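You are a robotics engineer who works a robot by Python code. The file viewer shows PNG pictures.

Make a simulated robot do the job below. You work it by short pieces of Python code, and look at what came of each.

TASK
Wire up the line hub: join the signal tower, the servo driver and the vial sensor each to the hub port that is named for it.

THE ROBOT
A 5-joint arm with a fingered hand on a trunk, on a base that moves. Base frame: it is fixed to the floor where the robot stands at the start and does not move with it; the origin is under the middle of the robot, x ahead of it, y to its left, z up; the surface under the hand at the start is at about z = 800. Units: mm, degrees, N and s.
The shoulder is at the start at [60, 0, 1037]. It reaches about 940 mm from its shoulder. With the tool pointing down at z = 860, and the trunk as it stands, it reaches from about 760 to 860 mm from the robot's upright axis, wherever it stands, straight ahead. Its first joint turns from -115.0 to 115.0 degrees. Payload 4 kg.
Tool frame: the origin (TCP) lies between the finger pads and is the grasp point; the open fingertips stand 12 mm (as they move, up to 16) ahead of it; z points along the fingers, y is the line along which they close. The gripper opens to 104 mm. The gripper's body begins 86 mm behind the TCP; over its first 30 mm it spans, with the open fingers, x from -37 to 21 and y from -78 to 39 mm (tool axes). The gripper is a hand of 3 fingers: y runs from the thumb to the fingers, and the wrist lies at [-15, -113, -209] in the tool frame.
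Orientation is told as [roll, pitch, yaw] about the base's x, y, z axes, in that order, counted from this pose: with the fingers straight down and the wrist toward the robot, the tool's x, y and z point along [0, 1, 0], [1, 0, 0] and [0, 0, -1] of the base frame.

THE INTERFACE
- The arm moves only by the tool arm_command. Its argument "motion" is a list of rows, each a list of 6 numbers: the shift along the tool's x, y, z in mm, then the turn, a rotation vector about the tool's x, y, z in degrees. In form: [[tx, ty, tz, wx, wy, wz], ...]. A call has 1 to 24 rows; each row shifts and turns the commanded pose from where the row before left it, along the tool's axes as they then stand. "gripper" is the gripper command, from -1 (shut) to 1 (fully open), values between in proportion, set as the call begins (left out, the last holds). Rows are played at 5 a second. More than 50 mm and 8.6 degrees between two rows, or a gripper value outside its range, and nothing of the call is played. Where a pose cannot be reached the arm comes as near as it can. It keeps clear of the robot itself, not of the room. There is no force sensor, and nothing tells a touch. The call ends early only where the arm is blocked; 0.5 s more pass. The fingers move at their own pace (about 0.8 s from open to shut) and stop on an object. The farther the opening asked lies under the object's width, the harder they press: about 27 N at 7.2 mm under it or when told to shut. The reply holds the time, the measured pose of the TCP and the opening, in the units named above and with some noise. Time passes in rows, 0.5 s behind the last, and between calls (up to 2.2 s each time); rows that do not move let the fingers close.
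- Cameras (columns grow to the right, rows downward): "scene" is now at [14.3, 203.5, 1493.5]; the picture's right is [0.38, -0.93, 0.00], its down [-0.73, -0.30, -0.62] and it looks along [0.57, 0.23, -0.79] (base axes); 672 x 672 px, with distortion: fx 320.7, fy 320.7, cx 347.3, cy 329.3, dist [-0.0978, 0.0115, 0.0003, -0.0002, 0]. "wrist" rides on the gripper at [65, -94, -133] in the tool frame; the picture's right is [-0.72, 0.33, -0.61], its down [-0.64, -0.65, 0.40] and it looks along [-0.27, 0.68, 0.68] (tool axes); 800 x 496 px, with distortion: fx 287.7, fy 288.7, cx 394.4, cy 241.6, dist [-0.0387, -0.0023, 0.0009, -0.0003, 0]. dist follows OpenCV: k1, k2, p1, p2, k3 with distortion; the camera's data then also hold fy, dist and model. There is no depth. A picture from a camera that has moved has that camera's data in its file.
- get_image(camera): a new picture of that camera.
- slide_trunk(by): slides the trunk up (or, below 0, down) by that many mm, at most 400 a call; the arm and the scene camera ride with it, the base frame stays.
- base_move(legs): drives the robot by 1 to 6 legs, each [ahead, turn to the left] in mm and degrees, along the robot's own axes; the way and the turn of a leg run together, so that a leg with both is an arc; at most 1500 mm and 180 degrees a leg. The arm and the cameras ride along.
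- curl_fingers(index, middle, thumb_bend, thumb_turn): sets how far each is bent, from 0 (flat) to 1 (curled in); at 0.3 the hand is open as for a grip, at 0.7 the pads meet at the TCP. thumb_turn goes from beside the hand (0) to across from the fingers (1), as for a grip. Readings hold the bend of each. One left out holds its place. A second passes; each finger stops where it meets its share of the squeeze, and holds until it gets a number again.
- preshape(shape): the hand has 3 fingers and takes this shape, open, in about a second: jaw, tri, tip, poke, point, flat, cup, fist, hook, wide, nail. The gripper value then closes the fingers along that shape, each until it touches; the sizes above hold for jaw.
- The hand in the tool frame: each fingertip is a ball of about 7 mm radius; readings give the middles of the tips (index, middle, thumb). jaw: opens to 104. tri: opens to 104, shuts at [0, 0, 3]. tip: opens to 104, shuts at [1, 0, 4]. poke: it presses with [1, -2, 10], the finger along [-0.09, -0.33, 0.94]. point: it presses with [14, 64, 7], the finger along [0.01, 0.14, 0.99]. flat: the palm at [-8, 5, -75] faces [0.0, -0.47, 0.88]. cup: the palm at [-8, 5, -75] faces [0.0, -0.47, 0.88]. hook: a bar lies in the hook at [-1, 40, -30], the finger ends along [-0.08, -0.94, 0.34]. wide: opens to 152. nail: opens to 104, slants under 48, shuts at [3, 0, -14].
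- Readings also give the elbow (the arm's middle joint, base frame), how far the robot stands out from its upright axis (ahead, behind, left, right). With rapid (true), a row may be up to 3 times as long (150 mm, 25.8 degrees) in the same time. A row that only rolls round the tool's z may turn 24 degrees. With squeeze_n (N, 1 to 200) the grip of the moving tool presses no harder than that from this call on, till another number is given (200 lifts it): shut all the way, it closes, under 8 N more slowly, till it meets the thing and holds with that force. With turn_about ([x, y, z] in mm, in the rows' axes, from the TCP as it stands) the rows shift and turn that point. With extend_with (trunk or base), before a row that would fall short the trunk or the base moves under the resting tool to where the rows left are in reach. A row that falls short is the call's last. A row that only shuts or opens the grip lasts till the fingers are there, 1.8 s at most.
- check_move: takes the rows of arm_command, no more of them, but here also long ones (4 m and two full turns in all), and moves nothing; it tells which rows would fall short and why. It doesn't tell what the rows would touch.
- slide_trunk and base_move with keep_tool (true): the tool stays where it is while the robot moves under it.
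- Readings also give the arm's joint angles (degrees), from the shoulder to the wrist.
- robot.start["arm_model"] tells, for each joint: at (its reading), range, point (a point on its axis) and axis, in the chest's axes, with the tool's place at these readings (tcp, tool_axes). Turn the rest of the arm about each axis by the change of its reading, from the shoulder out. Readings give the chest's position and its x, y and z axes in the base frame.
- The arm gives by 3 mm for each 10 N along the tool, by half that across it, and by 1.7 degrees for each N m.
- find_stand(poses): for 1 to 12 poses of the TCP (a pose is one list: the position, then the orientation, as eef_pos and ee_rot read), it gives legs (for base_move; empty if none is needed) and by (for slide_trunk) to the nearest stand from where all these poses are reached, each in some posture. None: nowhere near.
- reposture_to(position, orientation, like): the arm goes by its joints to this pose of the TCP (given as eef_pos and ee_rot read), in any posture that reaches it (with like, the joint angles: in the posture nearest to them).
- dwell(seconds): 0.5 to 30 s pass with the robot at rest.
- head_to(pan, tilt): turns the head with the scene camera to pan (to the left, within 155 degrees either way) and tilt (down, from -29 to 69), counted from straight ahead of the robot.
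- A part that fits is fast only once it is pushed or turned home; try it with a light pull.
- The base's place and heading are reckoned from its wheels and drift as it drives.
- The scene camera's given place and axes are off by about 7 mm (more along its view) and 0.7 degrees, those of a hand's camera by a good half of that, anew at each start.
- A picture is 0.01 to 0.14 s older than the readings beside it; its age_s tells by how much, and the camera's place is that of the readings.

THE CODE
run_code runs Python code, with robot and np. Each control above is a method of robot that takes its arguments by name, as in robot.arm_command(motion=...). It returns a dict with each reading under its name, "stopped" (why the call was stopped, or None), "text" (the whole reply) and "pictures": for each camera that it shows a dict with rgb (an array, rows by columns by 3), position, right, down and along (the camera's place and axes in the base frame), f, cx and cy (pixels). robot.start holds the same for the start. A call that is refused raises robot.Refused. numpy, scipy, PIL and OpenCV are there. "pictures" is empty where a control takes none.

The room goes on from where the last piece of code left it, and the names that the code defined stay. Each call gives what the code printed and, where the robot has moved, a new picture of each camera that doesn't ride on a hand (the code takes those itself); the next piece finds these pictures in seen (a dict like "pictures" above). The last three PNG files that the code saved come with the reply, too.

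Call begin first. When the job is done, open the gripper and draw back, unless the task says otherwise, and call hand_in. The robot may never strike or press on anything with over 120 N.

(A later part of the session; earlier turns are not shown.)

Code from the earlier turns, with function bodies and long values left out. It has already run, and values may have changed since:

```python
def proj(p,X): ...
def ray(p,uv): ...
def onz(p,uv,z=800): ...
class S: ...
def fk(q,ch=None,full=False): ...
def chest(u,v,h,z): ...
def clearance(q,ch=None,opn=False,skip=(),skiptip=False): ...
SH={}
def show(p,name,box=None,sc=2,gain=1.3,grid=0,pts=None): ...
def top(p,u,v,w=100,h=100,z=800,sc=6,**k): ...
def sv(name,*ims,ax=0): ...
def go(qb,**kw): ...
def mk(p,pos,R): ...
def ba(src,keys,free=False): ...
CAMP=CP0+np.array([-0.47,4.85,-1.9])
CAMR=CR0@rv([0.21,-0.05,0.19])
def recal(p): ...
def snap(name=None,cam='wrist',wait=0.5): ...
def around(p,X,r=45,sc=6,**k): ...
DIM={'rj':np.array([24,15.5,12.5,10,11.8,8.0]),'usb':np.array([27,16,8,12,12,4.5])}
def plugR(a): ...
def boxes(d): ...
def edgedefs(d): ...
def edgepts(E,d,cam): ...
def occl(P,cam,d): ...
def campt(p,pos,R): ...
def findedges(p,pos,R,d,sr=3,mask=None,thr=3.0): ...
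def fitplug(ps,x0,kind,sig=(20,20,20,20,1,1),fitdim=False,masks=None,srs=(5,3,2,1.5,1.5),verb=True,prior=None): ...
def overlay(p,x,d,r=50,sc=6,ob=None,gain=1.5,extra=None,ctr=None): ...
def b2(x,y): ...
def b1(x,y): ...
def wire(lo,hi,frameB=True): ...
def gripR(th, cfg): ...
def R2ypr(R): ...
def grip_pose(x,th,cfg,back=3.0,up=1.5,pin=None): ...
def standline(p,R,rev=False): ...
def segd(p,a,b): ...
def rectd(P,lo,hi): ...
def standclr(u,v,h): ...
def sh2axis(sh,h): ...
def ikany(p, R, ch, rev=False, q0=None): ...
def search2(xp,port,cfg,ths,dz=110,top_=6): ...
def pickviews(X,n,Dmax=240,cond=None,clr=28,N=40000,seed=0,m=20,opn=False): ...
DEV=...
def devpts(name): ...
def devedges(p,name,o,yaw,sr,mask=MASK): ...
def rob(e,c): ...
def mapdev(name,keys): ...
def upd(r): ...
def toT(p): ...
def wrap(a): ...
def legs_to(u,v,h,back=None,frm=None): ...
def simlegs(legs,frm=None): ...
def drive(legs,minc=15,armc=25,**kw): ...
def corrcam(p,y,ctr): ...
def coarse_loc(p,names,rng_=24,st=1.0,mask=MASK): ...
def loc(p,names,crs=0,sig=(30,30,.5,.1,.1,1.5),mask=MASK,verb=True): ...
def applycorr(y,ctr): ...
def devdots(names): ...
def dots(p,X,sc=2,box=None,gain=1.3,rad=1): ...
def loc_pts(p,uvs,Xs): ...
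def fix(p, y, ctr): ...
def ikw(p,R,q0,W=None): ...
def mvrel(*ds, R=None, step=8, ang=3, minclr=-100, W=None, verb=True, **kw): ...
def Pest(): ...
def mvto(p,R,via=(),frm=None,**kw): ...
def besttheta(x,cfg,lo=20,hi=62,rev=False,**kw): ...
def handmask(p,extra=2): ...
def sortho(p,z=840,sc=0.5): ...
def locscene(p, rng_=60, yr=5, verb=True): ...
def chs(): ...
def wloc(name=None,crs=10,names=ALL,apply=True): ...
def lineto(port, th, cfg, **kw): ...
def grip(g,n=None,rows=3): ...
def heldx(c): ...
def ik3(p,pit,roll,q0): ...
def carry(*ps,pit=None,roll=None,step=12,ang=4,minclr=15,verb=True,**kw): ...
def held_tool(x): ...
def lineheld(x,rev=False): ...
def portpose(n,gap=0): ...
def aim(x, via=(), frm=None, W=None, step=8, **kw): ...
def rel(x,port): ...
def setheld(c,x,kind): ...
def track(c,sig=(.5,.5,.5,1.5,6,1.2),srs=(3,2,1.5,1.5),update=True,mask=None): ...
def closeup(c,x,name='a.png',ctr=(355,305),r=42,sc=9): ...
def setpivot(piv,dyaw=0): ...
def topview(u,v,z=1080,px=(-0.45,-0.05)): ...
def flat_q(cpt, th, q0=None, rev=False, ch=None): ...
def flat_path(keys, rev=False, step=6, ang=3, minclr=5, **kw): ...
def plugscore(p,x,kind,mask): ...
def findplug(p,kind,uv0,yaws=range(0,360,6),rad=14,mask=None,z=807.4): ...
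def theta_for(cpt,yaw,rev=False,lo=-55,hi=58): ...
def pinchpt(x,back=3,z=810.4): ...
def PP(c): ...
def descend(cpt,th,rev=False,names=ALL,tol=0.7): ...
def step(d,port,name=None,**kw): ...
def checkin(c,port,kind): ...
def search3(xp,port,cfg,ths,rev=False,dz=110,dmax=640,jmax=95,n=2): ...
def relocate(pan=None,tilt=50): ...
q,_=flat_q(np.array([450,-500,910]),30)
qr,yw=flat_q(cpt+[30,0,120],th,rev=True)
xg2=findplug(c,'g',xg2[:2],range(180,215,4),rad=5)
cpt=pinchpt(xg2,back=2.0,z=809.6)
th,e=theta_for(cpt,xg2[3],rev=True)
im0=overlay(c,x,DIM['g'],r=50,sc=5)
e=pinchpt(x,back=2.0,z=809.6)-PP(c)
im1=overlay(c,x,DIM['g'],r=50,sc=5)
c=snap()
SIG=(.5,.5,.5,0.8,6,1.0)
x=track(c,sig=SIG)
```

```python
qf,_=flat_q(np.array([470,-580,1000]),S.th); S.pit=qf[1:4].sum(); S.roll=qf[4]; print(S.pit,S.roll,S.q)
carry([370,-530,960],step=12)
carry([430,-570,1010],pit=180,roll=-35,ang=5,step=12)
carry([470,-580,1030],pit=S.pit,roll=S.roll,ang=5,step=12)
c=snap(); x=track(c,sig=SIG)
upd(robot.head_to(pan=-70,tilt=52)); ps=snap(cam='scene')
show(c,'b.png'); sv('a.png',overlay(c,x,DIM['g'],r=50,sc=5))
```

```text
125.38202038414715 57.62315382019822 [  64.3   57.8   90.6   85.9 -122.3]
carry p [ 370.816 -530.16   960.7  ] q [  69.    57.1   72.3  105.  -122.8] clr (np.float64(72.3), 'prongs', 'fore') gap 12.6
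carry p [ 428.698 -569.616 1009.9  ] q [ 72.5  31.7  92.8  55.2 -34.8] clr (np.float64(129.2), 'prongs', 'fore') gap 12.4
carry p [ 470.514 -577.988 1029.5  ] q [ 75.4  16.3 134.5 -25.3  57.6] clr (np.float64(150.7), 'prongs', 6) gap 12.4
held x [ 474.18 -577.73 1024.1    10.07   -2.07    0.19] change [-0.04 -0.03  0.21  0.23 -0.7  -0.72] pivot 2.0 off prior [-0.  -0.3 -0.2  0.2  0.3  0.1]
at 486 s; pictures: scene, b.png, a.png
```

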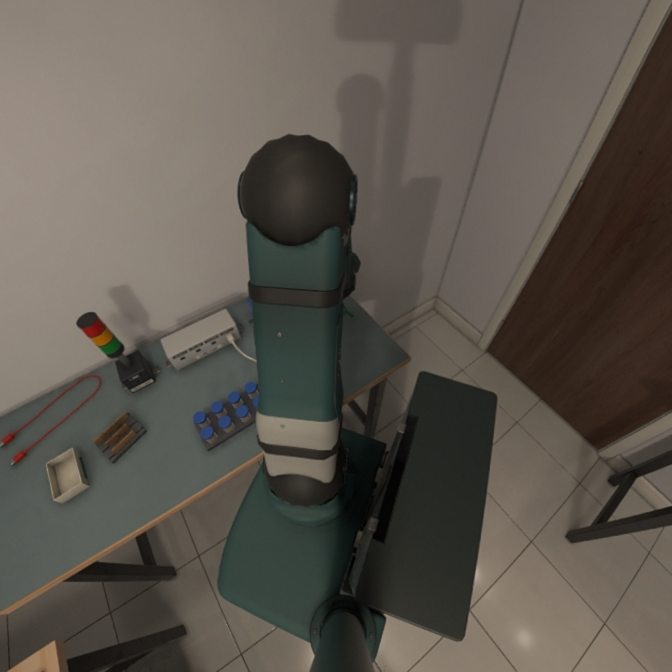

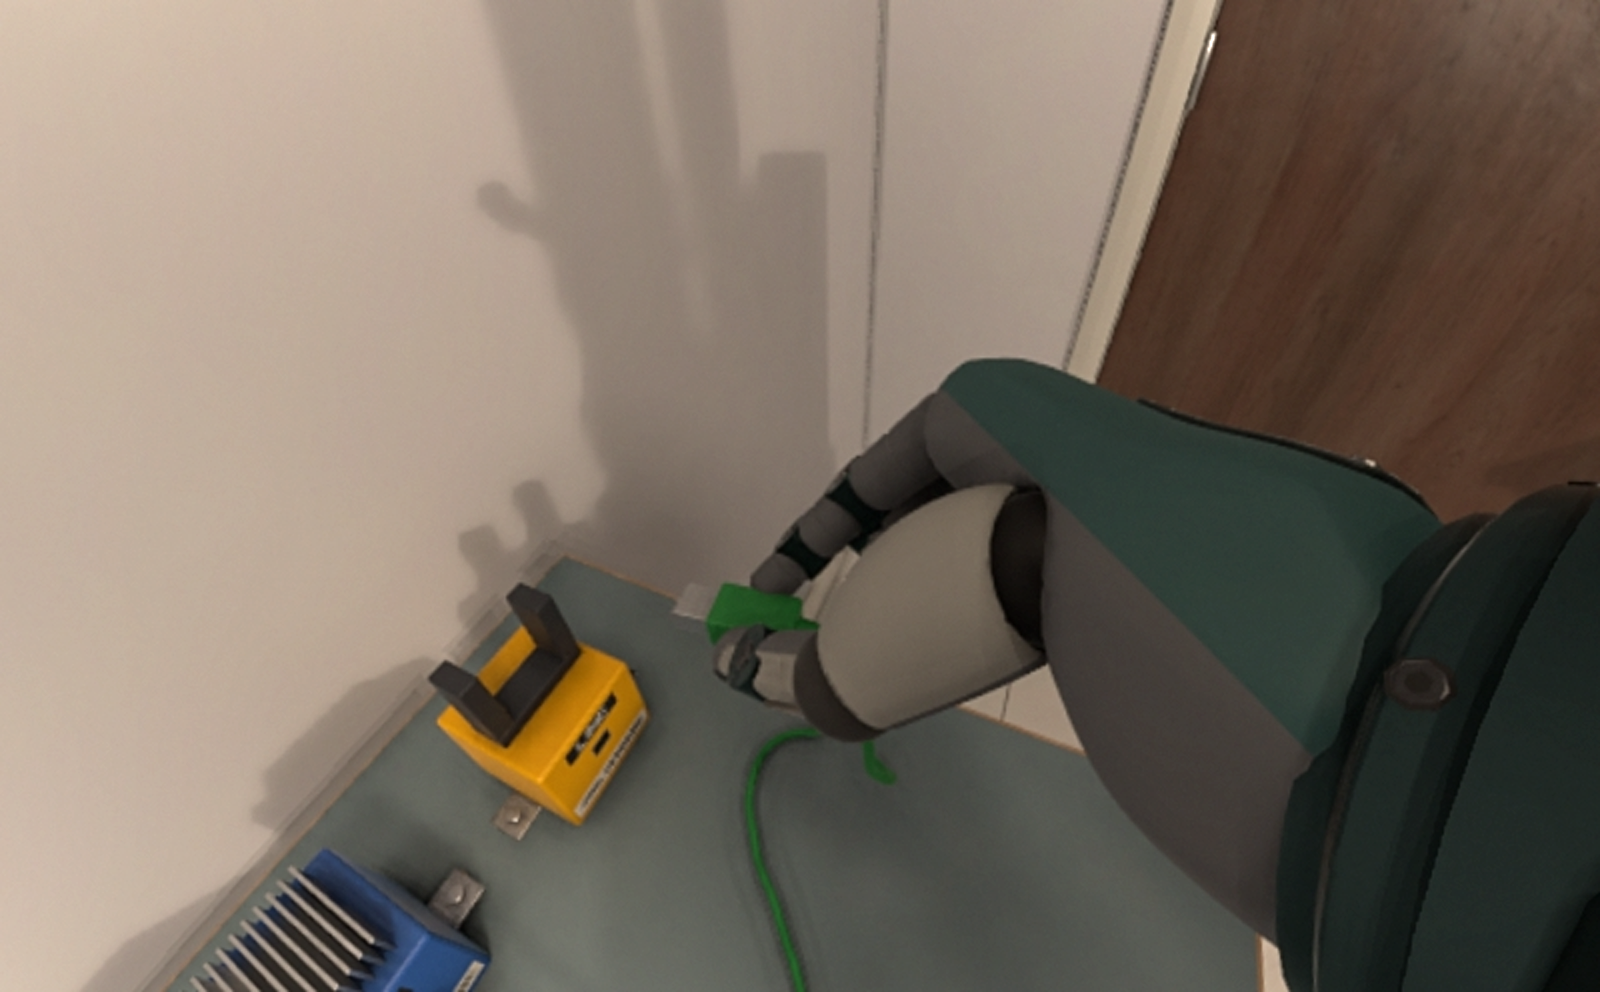

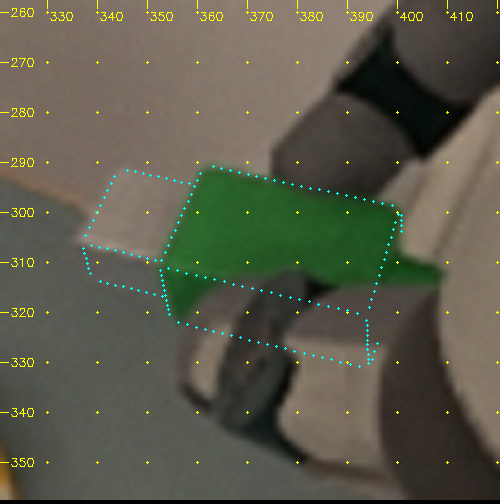

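```python
carry([440,-700,1090],[410,-820,1140],step=12)
ps=snap(cam='scene'); im1=top(ps,420,-520,420,380,z=806,sc=1.8,grid=50)
carry([410,-865,1160],step=6)
ps=snap(cam='scene'); im2=top(ps,420,-520,420,380,z=806,sc=1.8,grid=50)
sv('a.png',im1,im2,ax=1)
```

```text
carry p [ 410.044 -821.134 1138.8  ] q [ 94.7  21.7 102.1   2.   57.6] clr (np.float64(201.9), 'prongs', 6) gap 10.9
carry p [ 411.424 -863.856 1160.7  ] q [96.4 25.8 92.2  7.4 57.4] clr (np.float64(312.4), 'vials', 'upper') gap 10.6
at 496 s; pictures: scene, a.png
```

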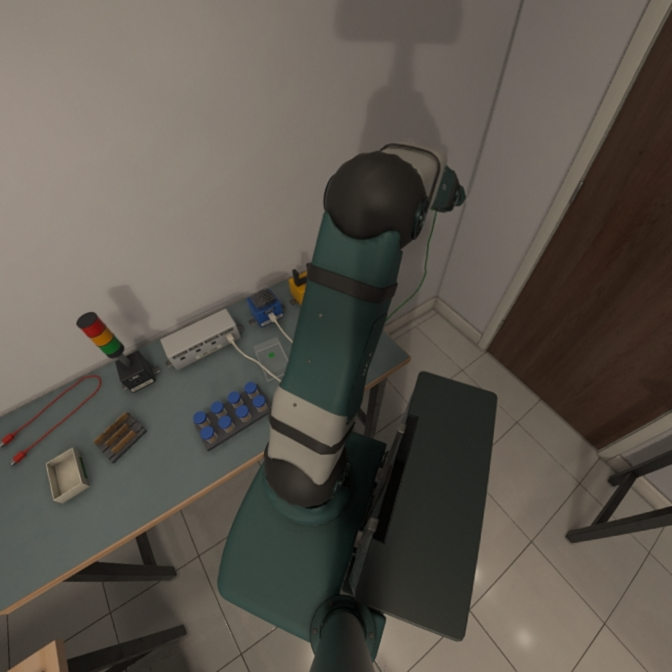

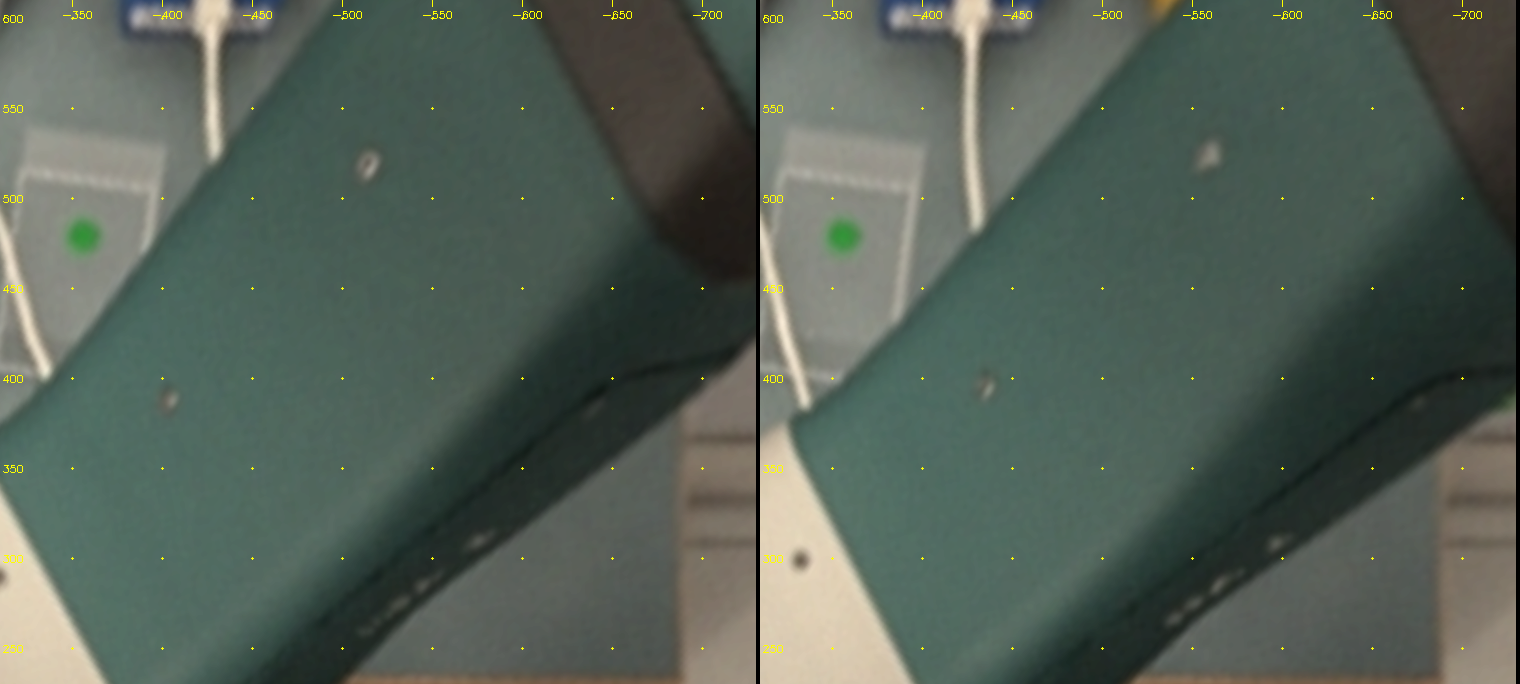

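```python
import inspect
c=snap('w1','wrist')
s=snap('s1','scene')
print(S.p,S.q,S.base)
```

```text
[ 411.114 -863.584 1160.3  ] [96.4 25.8 92.3  7.3 57.4] [   0.632 -296.39    34.242]
at 498 s; pictures: scene
```

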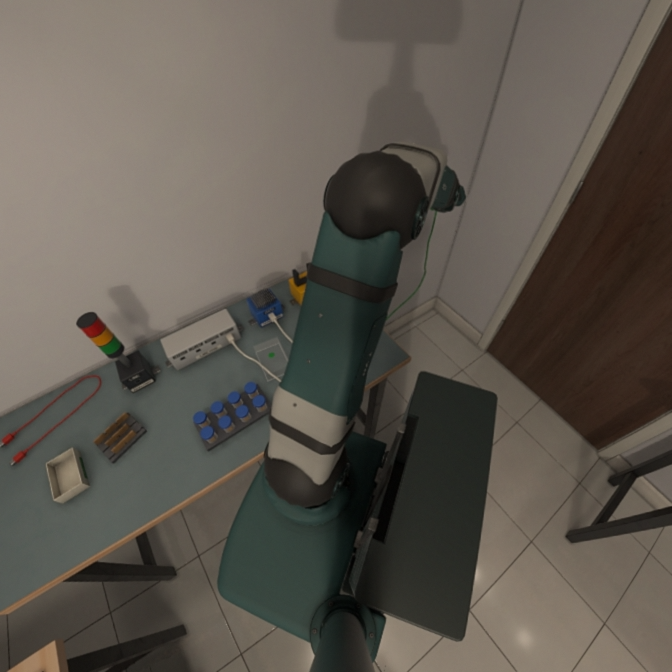

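```python
show(c,'a.png',sc=1.6)
```

```text
at 498 s; pictures: a.png
```

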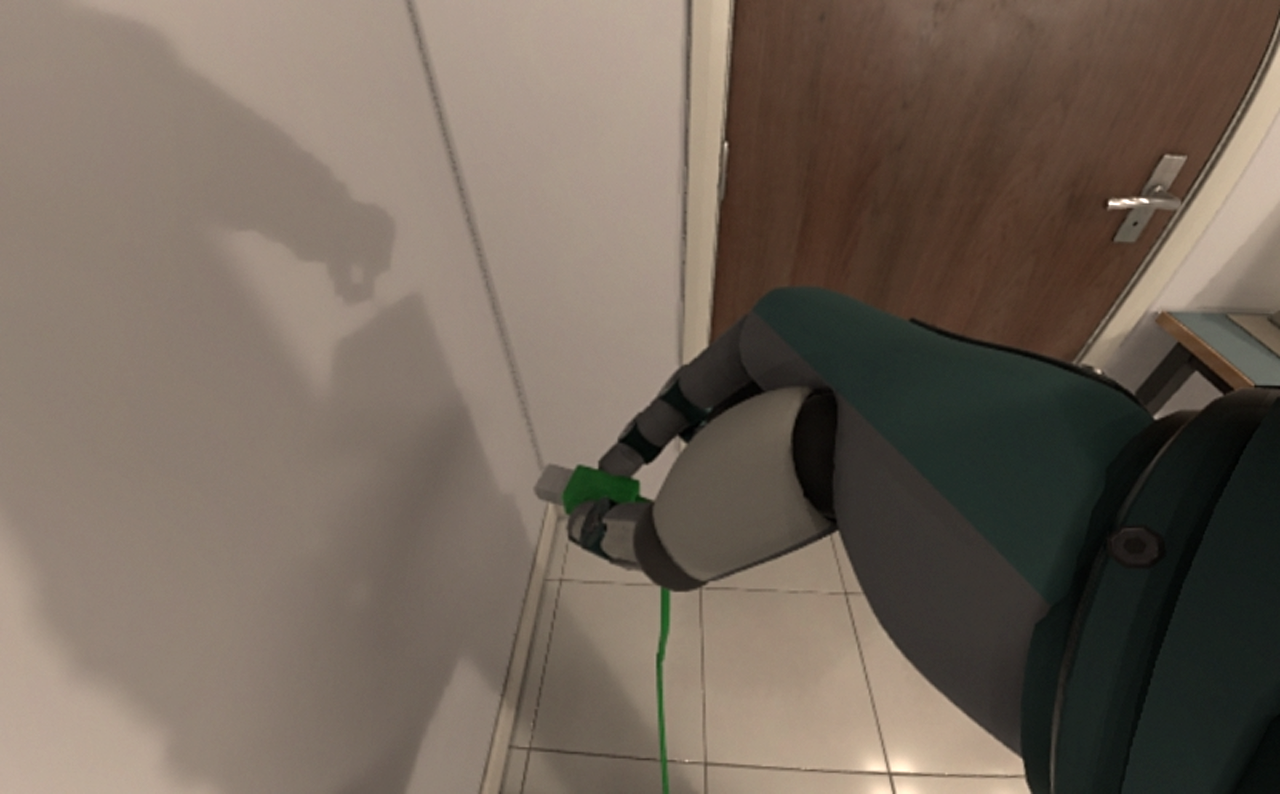

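```python
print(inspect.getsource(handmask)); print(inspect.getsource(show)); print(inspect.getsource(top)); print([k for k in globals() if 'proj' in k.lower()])
for pit in (150,170,185,200):
  for roll in (-60,-20,20,57.6,100):
    try: q=ik3(np.array([411,-840,1160.]),pit,roll,S.q)
    except Exception as e: print(pit,roll,'x'); continue
    pp,RR=fk(q); C=pp+RR@CAMP; CR=RR@CAMR
    o=[]
    for X in ([342,-414,807],[350,-560,807]):
        d=CR.T@(np.array(X)-C); o.append((d[:2]/d[2]*288+[394,242]).round() if d[2]>0 else None)
    print(pit,roll,q.round(),o)
```

```text
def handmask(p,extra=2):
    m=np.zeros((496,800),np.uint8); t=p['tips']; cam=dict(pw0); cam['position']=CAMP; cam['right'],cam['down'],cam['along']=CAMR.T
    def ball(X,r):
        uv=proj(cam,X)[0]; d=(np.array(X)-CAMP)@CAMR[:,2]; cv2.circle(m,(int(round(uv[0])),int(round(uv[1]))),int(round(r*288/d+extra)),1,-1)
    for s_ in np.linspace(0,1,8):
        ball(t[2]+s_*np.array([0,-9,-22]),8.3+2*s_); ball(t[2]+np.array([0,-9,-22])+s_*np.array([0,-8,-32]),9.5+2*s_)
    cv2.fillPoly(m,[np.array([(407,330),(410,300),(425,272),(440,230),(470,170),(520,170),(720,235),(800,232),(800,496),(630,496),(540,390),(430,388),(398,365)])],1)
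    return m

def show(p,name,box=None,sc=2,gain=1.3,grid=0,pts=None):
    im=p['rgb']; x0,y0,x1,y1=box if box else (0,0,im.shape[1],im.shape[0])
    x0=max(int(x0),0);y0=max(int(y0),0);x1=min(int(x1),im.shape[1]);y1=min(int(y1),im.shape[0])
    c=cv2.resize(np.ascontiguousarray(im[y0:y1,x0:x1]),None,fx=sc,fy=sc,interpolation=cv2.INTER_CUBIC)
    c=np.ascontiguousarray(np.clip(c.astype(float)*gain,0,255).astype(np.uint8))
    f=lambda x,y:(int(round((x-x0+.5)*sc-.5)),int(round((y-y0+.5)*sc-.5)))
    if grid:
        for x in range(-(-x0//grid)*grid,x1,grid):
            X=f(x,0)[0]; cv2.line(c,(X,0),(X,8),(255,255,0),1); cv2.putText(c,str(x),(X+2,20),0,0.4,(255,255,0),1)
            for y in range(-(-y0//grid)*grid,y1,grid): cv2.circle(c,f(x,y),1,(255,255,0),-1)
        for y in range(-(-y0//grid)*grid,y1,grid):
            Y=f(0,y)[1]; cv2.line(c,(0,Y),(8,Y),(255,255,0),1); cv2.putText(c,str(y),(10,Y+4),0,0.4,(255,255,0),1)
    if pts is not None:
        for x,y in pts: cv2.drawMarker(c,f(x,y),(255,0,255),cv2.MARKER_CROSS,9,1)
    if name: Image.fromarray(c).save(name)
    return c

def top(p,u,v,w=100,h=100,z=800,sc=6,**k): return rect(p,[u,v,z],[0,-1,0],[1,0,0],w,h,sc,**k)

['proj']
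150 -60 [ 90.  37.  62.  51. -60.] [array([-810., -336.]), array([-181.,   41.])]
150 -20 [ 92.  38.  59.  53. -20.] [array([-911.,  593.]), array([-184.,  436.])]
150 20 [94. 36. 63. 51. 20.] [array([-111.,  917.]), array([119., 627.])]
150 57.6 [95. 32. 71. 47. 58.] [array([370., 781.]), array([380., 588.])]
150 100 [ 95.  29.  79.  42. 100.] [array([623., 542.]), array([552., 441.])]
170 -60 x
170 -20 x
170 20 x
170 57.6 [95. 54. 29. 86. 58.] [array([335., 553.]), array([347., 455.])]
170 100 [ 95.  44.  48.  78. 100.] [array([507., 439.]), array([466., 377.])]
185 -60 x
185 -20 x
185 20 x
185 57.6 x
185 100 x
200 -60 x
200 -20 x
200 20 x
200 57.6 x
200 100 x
at 498 s; pictures: none, as the robot has not moved
```

```python
carry([450,-760,1120],pit=172,roll=90,ang=5)
c=snap('w2'); show(c,'a.png',sc=1.9,pts=proj(c,np.array([[342,-414.6,807],[350,-520,807]])))
```

```text
carry p [ 449.682 -761.057 1119.5  ] q [88.7 37.7 65.  69.7 90.5] clr (np.float64(254.4), 'wall', 13) gap 10.6
at 501 s; pictures: scene, a.png
```

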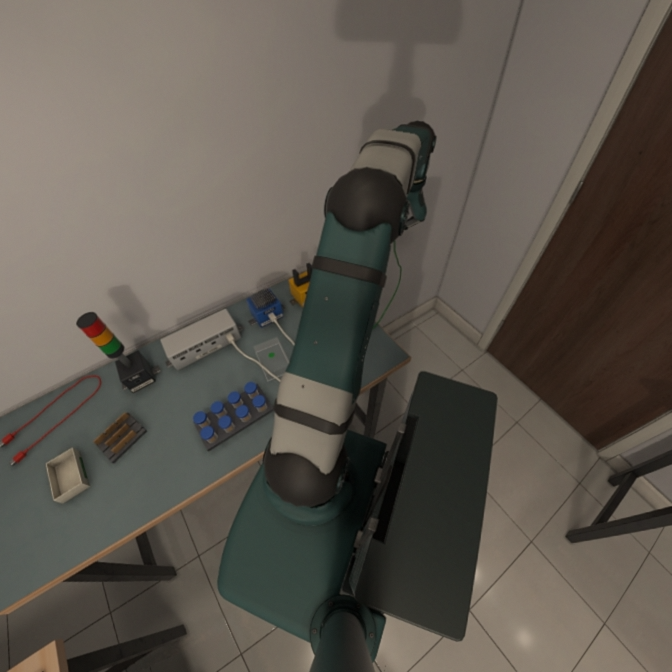

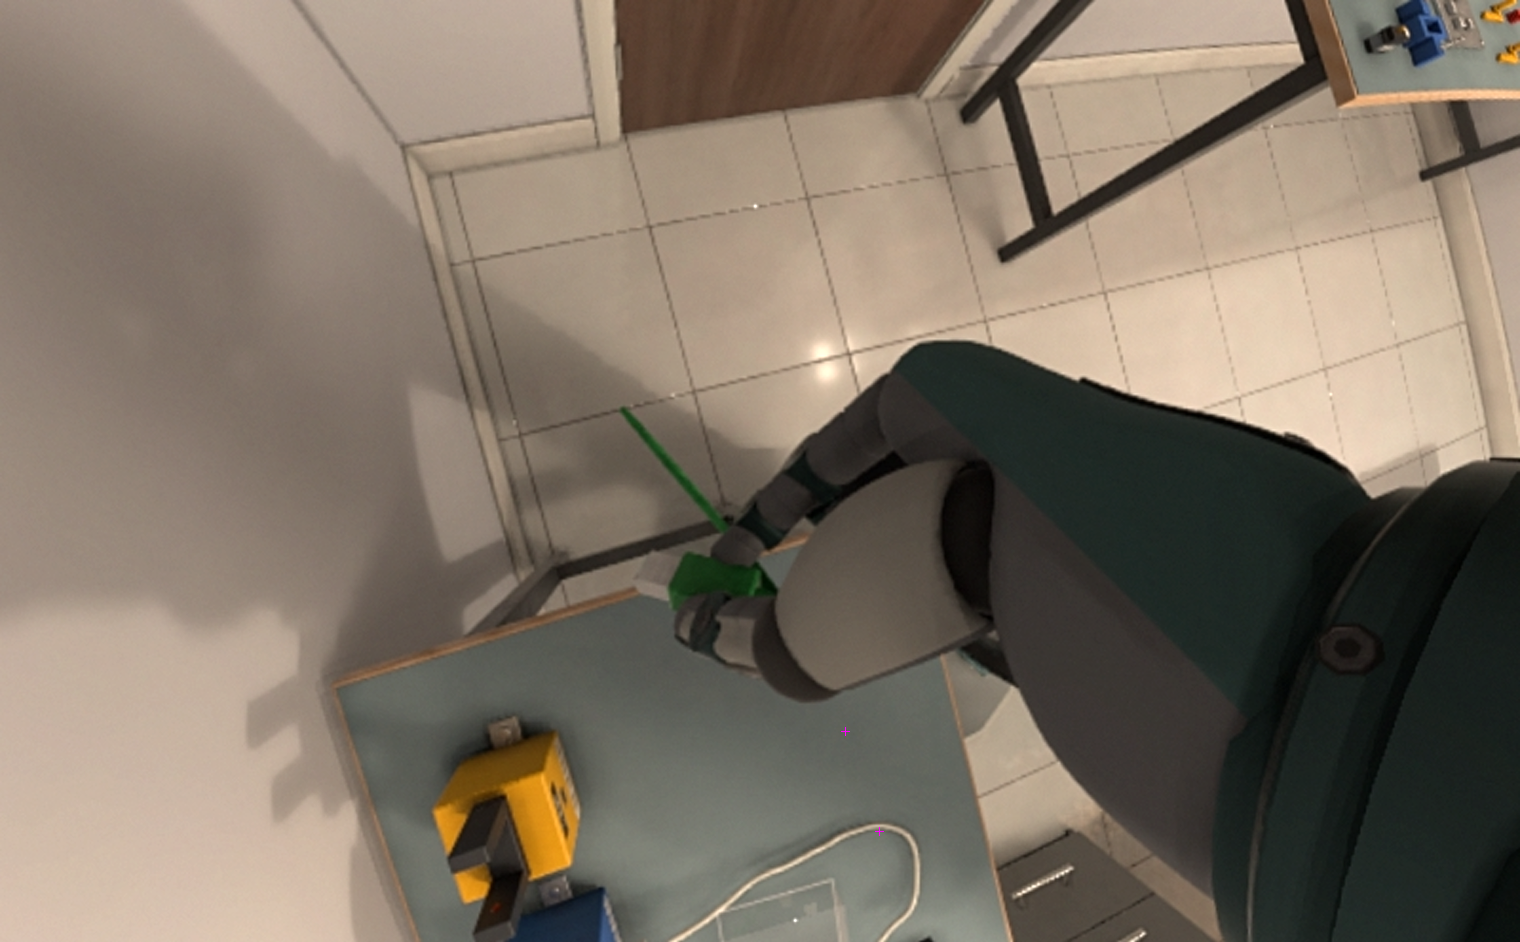

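```python
carry([500,-700,1120],pit=172,roll=70,ang=5)
c=snap('w3'); show(c,'a.png',sc=1.9,pts=proj(c,np.array([[342,-414.6,807],[350,-520,807],[350,-620,807]])))
```

```text
carry p [ 501.425 -700.012 1119.7  ] q [81.9 37.6 64.8 69.6 69.8] clr (np.float64(183.2), 'wall', 13) gap 10.7
at 504 s; pictures: scene, a.png
```

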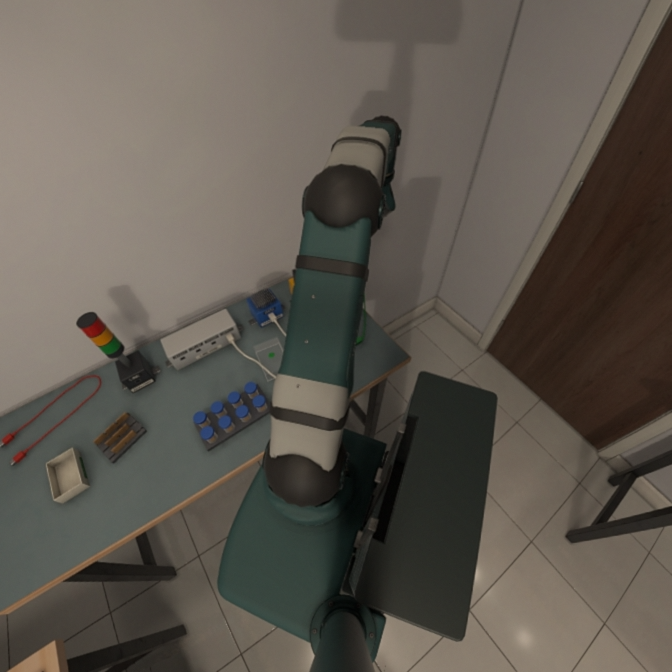

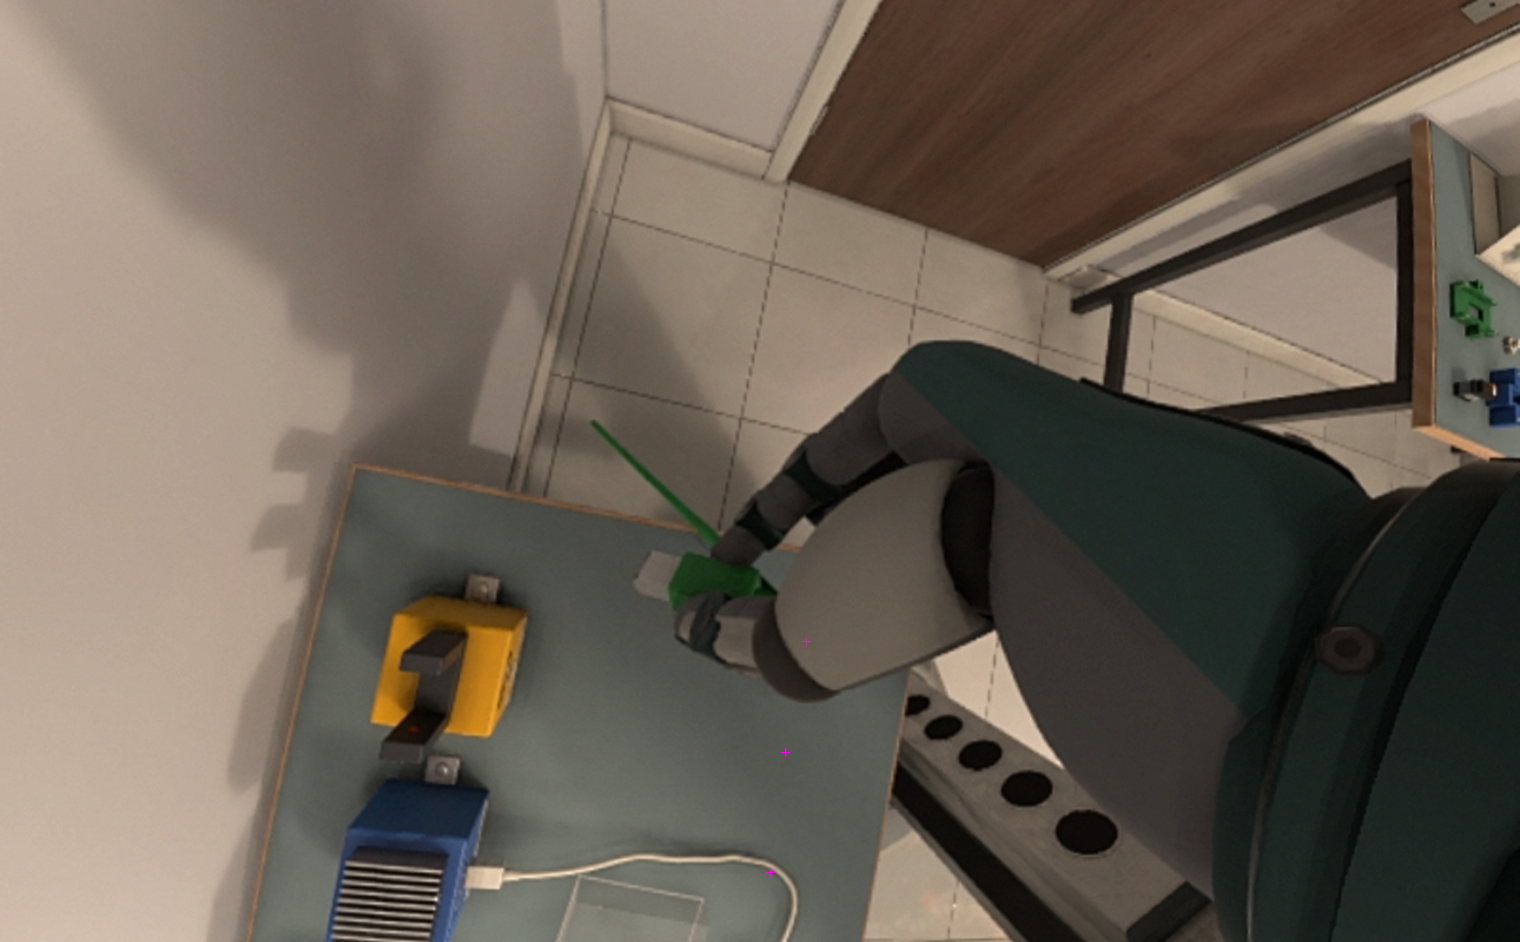

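```python
s=snap('s2','scene',wait=0)
show(s,'a.png',box=(220,240,440,420),sc=6,grid=20,gain=1.6)
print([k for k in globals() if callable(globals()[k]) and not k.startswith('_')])
```

```text
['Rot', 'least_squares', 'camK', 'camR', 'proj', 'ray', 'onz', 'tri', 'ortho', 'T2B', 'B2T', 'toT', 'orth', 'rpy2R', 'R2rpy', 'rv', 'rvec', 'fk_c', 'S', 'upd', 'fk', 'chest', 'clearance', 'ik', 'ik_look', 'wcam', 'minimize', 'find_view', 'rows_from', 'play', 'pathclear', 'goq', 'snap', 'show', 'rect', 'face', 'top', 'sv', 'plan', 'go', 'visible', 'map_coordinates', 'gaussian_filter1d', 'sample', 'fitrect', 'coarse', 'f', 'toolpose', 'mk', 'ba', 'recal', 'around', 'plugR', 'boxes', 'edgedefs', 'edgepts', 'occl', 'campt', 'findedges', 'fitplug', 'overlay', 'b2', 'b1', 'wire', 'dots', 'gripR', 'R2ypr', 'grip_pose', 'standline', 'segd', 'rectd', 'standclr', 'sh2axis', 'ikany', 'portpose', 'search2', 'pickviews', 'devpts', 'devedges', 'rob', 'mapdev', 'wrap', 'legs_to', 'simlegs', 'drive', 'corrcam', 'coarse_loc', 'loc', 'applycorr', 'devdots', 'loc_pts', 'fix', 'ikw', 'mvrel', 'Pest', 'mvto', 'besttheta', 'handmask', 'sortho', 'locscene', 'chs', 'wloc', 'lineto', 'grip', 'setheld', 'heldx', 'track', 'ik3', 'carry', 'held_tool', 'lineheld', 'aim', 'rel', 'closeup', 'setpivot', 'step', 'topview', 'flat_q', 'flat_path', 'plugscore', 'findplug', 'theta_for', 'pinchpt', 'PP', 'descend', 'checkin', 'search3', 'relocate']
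at 504 s; pictures: a.png
```

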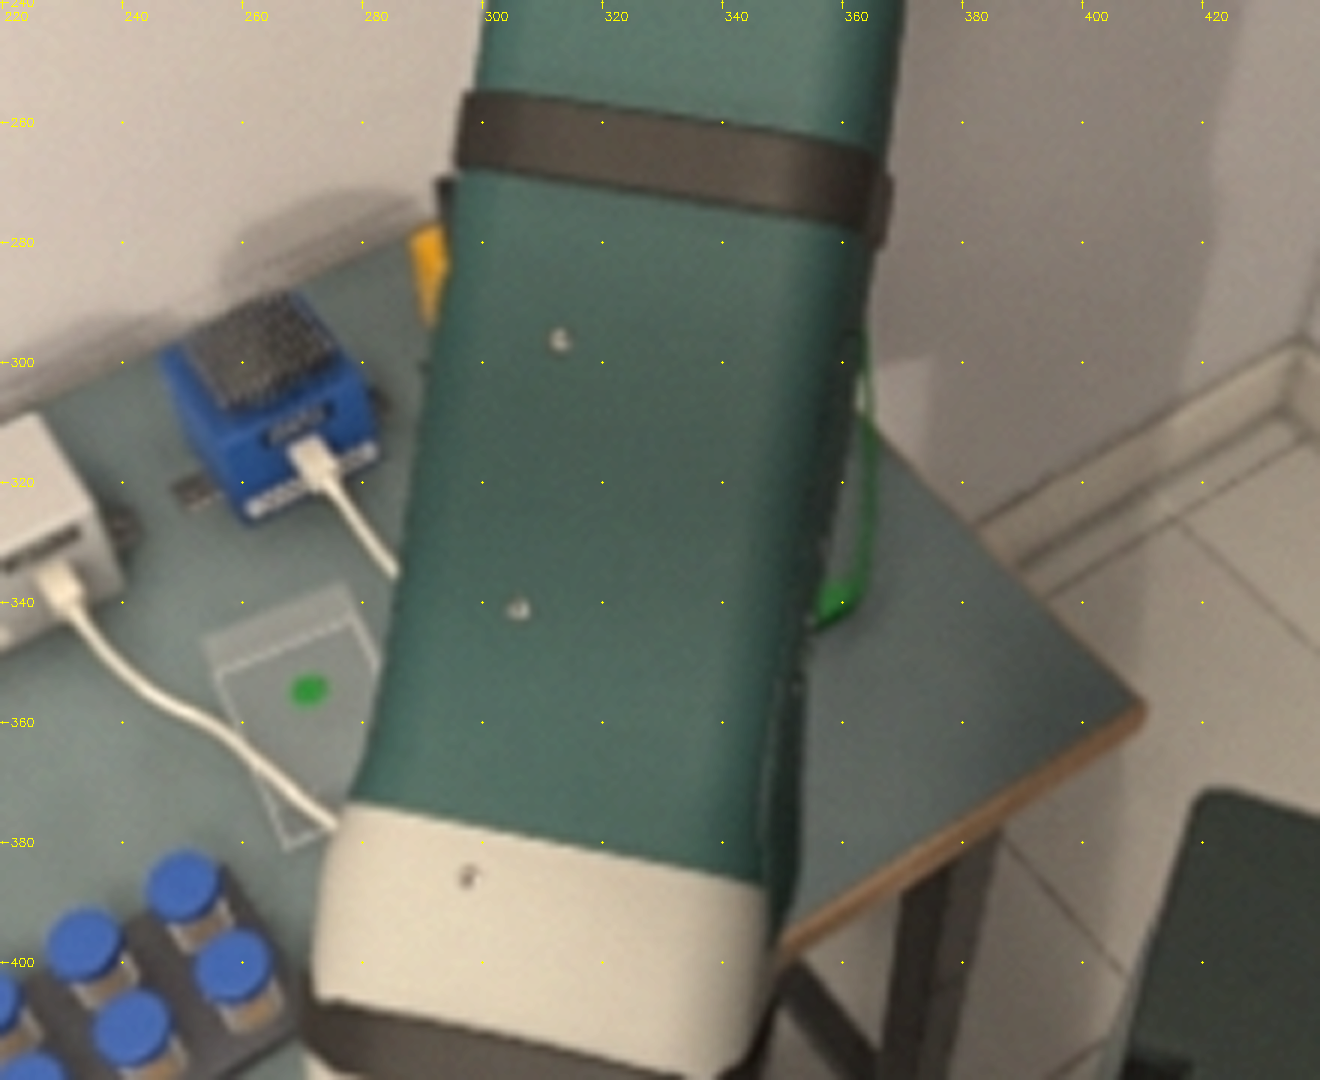

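```python
print(onz(s,[358.5,340],807), onz(s,[410,357],801.6), onz(s,[271,317],840))
print(lineheld(portpose('sensor',5)))
for k in ['BOX','DEV','PORT']: print(k,globals()[k] if k!='DEV' else {a:type(b) for a,b in DEV.items()})
```

```text
[[ 369.082 -599.969  807.   ]] [[ 232.179 -689.436  801.6  ]] [[ 581.085 -416.143  840.   ]]
(np.float64(184.69527277667044), np.float64(366.052191933214), array([ 153.453, -192.489]), np.float64(32.49026673887599))
BOX {'table': ([232, -680, 770], [748, 442, 801.6]), 'wall': ([745, -1600, 0], [900, 1500, 2500]), 'hub': ([588, -316, 800], [675, -98, 866]), 'towerb': ([588, -41, 800], [675, 38, 872]), 'tower': ([600, -28, 860], [660, 30, 1060]), 'servo': ([590, -461, 800], [668, -380, 873]), 'sensor': ([591, -607, 800], [665, -532, 873]), 'vials': ([310, -285, 800], [410, -85, 860]), 'clear': ([390, -385, 800], [512, -300, 840]), 'pcb': ([415, 30, 800], [530, 162, 850]), 'tray': ([388, 200, 800], [505, 285, 840]), 'prongs': ([612, -600, 800], [645, -540, 925]), 'fins': ([600, -455, 800], [660, -386, 897]), 'pw1': ([545, -288, 825], [590, -268, 850]), 'pw2': ([545, -430, 825], [590, -410, 850])}
DEV {'hub': <class 'dict'>, 'servo': <class 'dict'>, 'sensor': <class 'dict'>, 'tower': <class 'dict'>}
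PORT {'sensor': array([ 591.518, -569.67 ,  840.174]), 'servo': array([ 590.493, -420.204,  840.141]), 'tower': array([588.6,  -0.6, 840.2]), 'hSENSOR': array([ 589.609, -133.791,  840.247]), 'hUPLINK': array([ 589.911, -181.79 ,  840.247]), 'hTOWER': array([ 590.213, -229.789,  840.247]), 'hSERVO': array([ 590.514, -277.788,  840.247])}
at 504 s; pictures: none, as the robot has not moved
```

```python
c=SH['w3']
r1=ray(c,[312,222])[0]; r2=ray(c,[378,287])[0]; n=np.cross(r1,r2)
for uv in ([363,295],[364.5,312],[365,322],[363,335]):
    r=ray(s,uv)[0]; t=((c['position']-s['position'])@n)/(r@n); X=s['position']+t*r; print(X.round(),proj(c,X).round())
print(c['position'],r1)
x=track(c,sig=(.5,.5,.5,.8,6,1)); print(x)
print(lineheld(portpose('sensor',5)))
closeup(c,x)
```

```text
[ 553. -761.  753.] [[325. 234.]]
[ 501. -729.  728.] [[348. 258.]]
[ 484. -720.  694.] [[354. 264.]]
[ 576. -793.  459.] [[320. 230.]]
[ 538.42  -720.687 1288.444] [ 0.077 -0.107 -0.991]
held x [ 504.17 -695.91 1115.68   -2.48   20.18   39.38] change [ 1.09 -0.03  0.36 -2.78 -3.81 -0.65] pivot 5.0 off prior [ 0.7 -0.2  0.1 -0.3 -1.4  0.6]
[ 504.167 -695.908 1115.683   -2.483   20.184   39.38 ]
(np.float64(218.6655742283394), np.float64(370.93783023825586), array([ 181.536, -173.374]), np.float64(4.408064920997248))
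at 504 s; pictures: a.png
```

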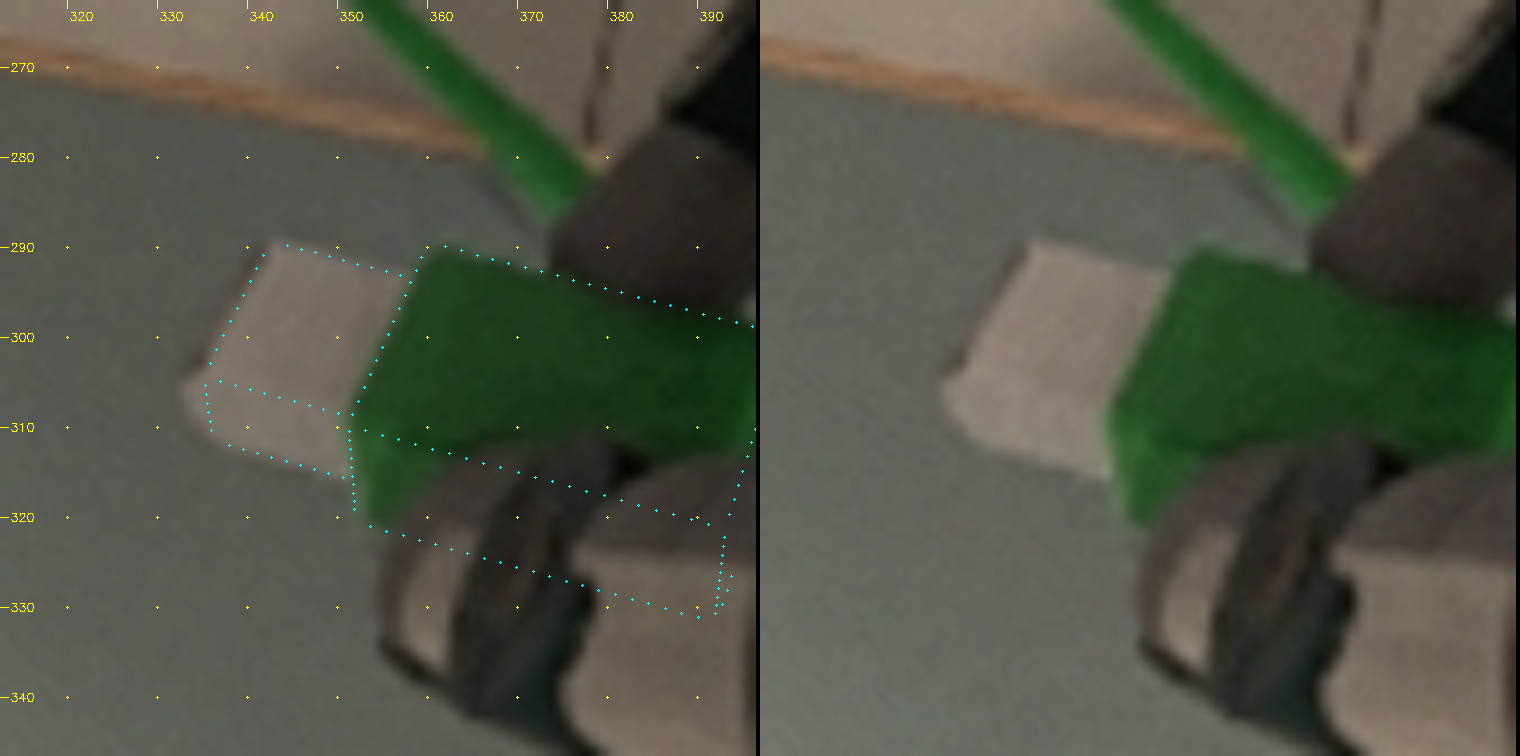

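```python
carry([440,-690,1090],pit=125.4,roll=57.6,ang=5)
c=snap('w4'); x=track(c,sig=(.5,.5,.5,.8,6,1))
w,a=standline(*held_tool(portpose('sensor',5))); print(w,np.degrees(np.arctan2(a[1],a[0])))
for h in (34.2,40,45,50,55):
    hd=np.array([np.cos(np.radians(h)),np.sin(np.radians(h))]); sh=S.base[:2]+60*hd
    L,d=np.linalg.solve(np.c_[hd,a],w-sh); A=S.base[:2]+hd*L; ch=chest(A[0],A[1],h,S.cp[2])
    q,e,er=ikany(*held_tool(portpose('sensor',5)),ch); print(h,round(L),round(d),A.round(),round(standclr(*A,h)),q.round(),clearance(q,ch,skiptip=True))
show(c,'a.png',sc=1.6)
```

```text
carry p [ 438.301 -689.86  1091.6  ] q [ 85.7  14.2 123.1 -12.1  57.6] clr (np.float64(197.4), 'wall', 13) gap 11.3
held x [ 443.47 -689.44 1086.19   -0.59   -4.57   -0.52] change [ 0.35 -0.13 -0.14 -0.7   2.27 -0.9 ] pivot 4.1 off prior [ 1.   0.   0.3 -0.  -0.  -0.3]
[ 432.233 -450.337] -53.04252444233399
34.2 193 370 [ 160. -188.] 26 [ 87.  49. 123. -43.  54.] (np.float64(34.2), 'sensor', 6)
40 193 396 [ 148. -173.] 24 [ 93.  50. 118. -39.  54.] (np.float64(34.2), 'sensor', 6)
45 195 418 [ 138. -159.] 22 [ 98.  51. 113. -36.  54.] (np.float64(34.2), 'sensor', 6)
50 199 441 [ 129. -144.] 21 [103.  53. 109. -33.  54.] (np.float64(34.2), 'sensor', 6)
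55 205 465 [ 118. -128.] 21 [108.  55. 104. -30.  54.] (np.float64(34.2), 'sensor', 6)
at 507 s; pictures: scene, a.png
```

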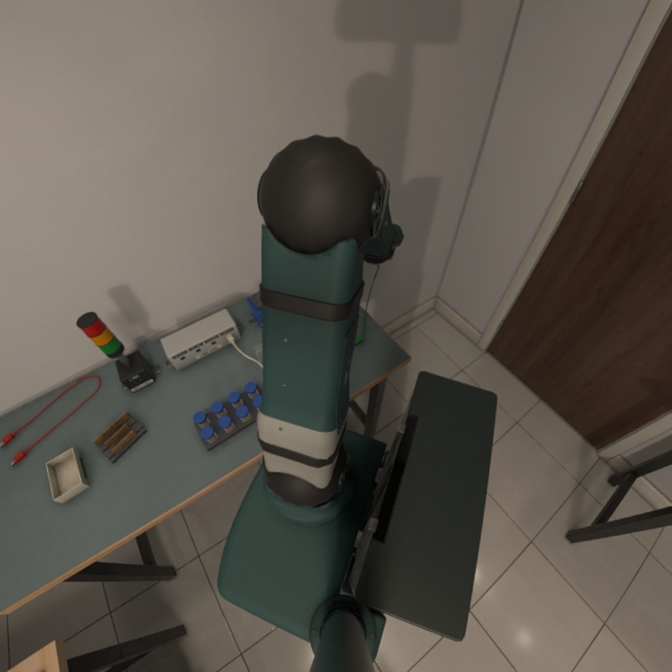

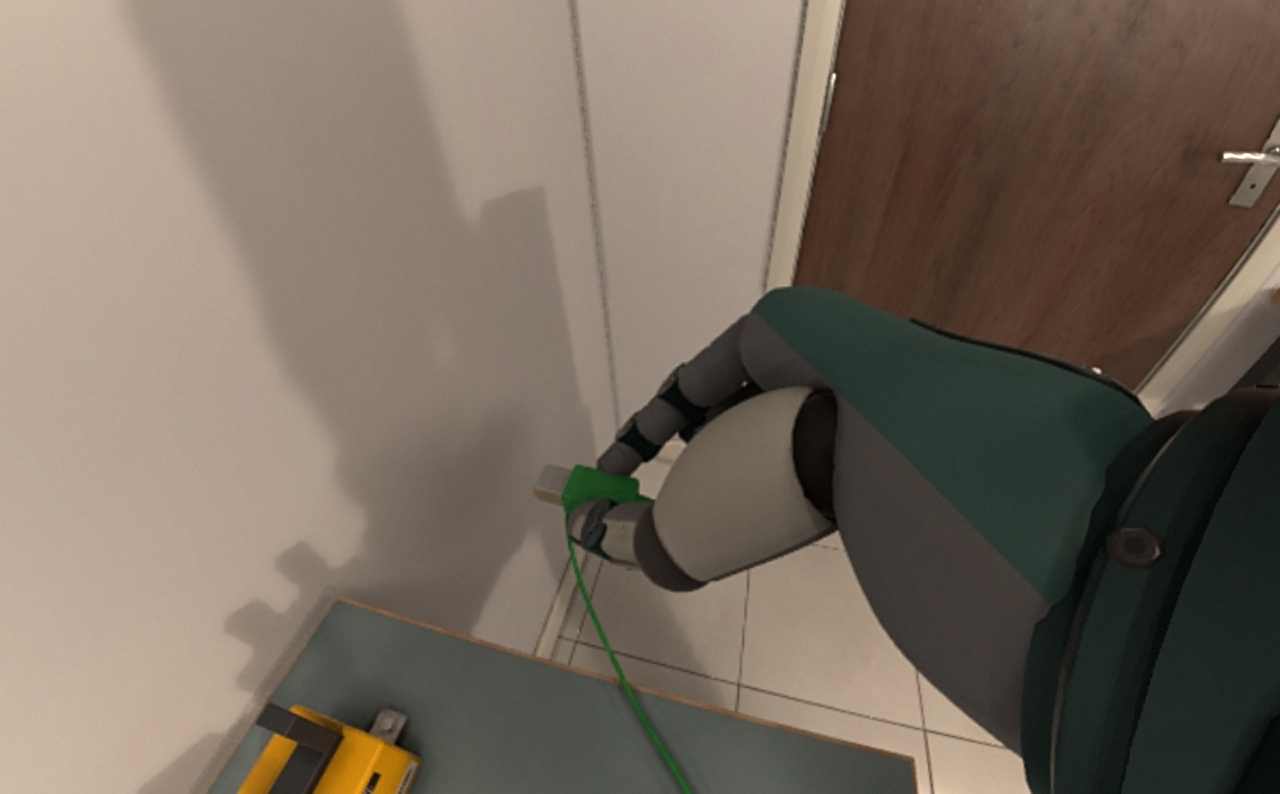

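```python
carry([450,-620,1090],ang=5)
c=wloc('w5',crs=8,names=['sensor','servo'],apply=False)
for k in range(2):
    drive([[55,0]],armc=15); carry([460,-610,1090])
c=wloc('w6',crs=8,names=['sensor','servo'],apply=False)
show(c,'a.png',sc=1.6); print(lineheld(portpose('sensor',5)))
```

```text
carry p [ 451.377 -619.721 1089.   ] q [ 80.    8.8 130.8 -14.3  57.3] clr (np.float64(258.3), 'prongs', 6) gap 11.3
loc [ 0.312  0.392 -0.     0.016 -0.003  0.354] sd [0.91 2.92 0.5  0.09 0.1  1.25] n [42, 0] rms 0.33
legs [[55.0, 0.0]] base clr 126 arm clr (np.float64(189.9), 'prongs', 0)
stopped None base [  46.337 -265.08    34.179] want [  46.181 -265.385   34.242]
carry p [ 458.867 -608.934 1089.3  ] q [ 84.3   7.1 133.1 -14.9  57.5] clr (np.float64(229.9), 'prongs', 6) gap 11.3
legs [[55.0, 0.0]] base clr 96 arm clr (np.float64(185.2), 'prongs', 0)
stopped None base [  90.159 -237.022   34.208] want [  90.169 -235.46    34.179]
carry p [ 461.478 -607.611 1088.6  ] q [ 90.1   6.2 134.4 -15.5  57.4] clr (np.float64(224.7), 'prongs', 6) gap 10.4
loc [ 0.99   1.534  0.    -0.013  0.002  0.054] sd [0.86 2.47 0.5  0.1  0.1  1.25] n [42, 0] rms 0.22
(np.float64(84.72328078973142), np.float64(370.1700911221158), array([ 160.005, -188.195]), np.float64(26.007990494352157))
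at 516 s; pictures: scene, a.png
```

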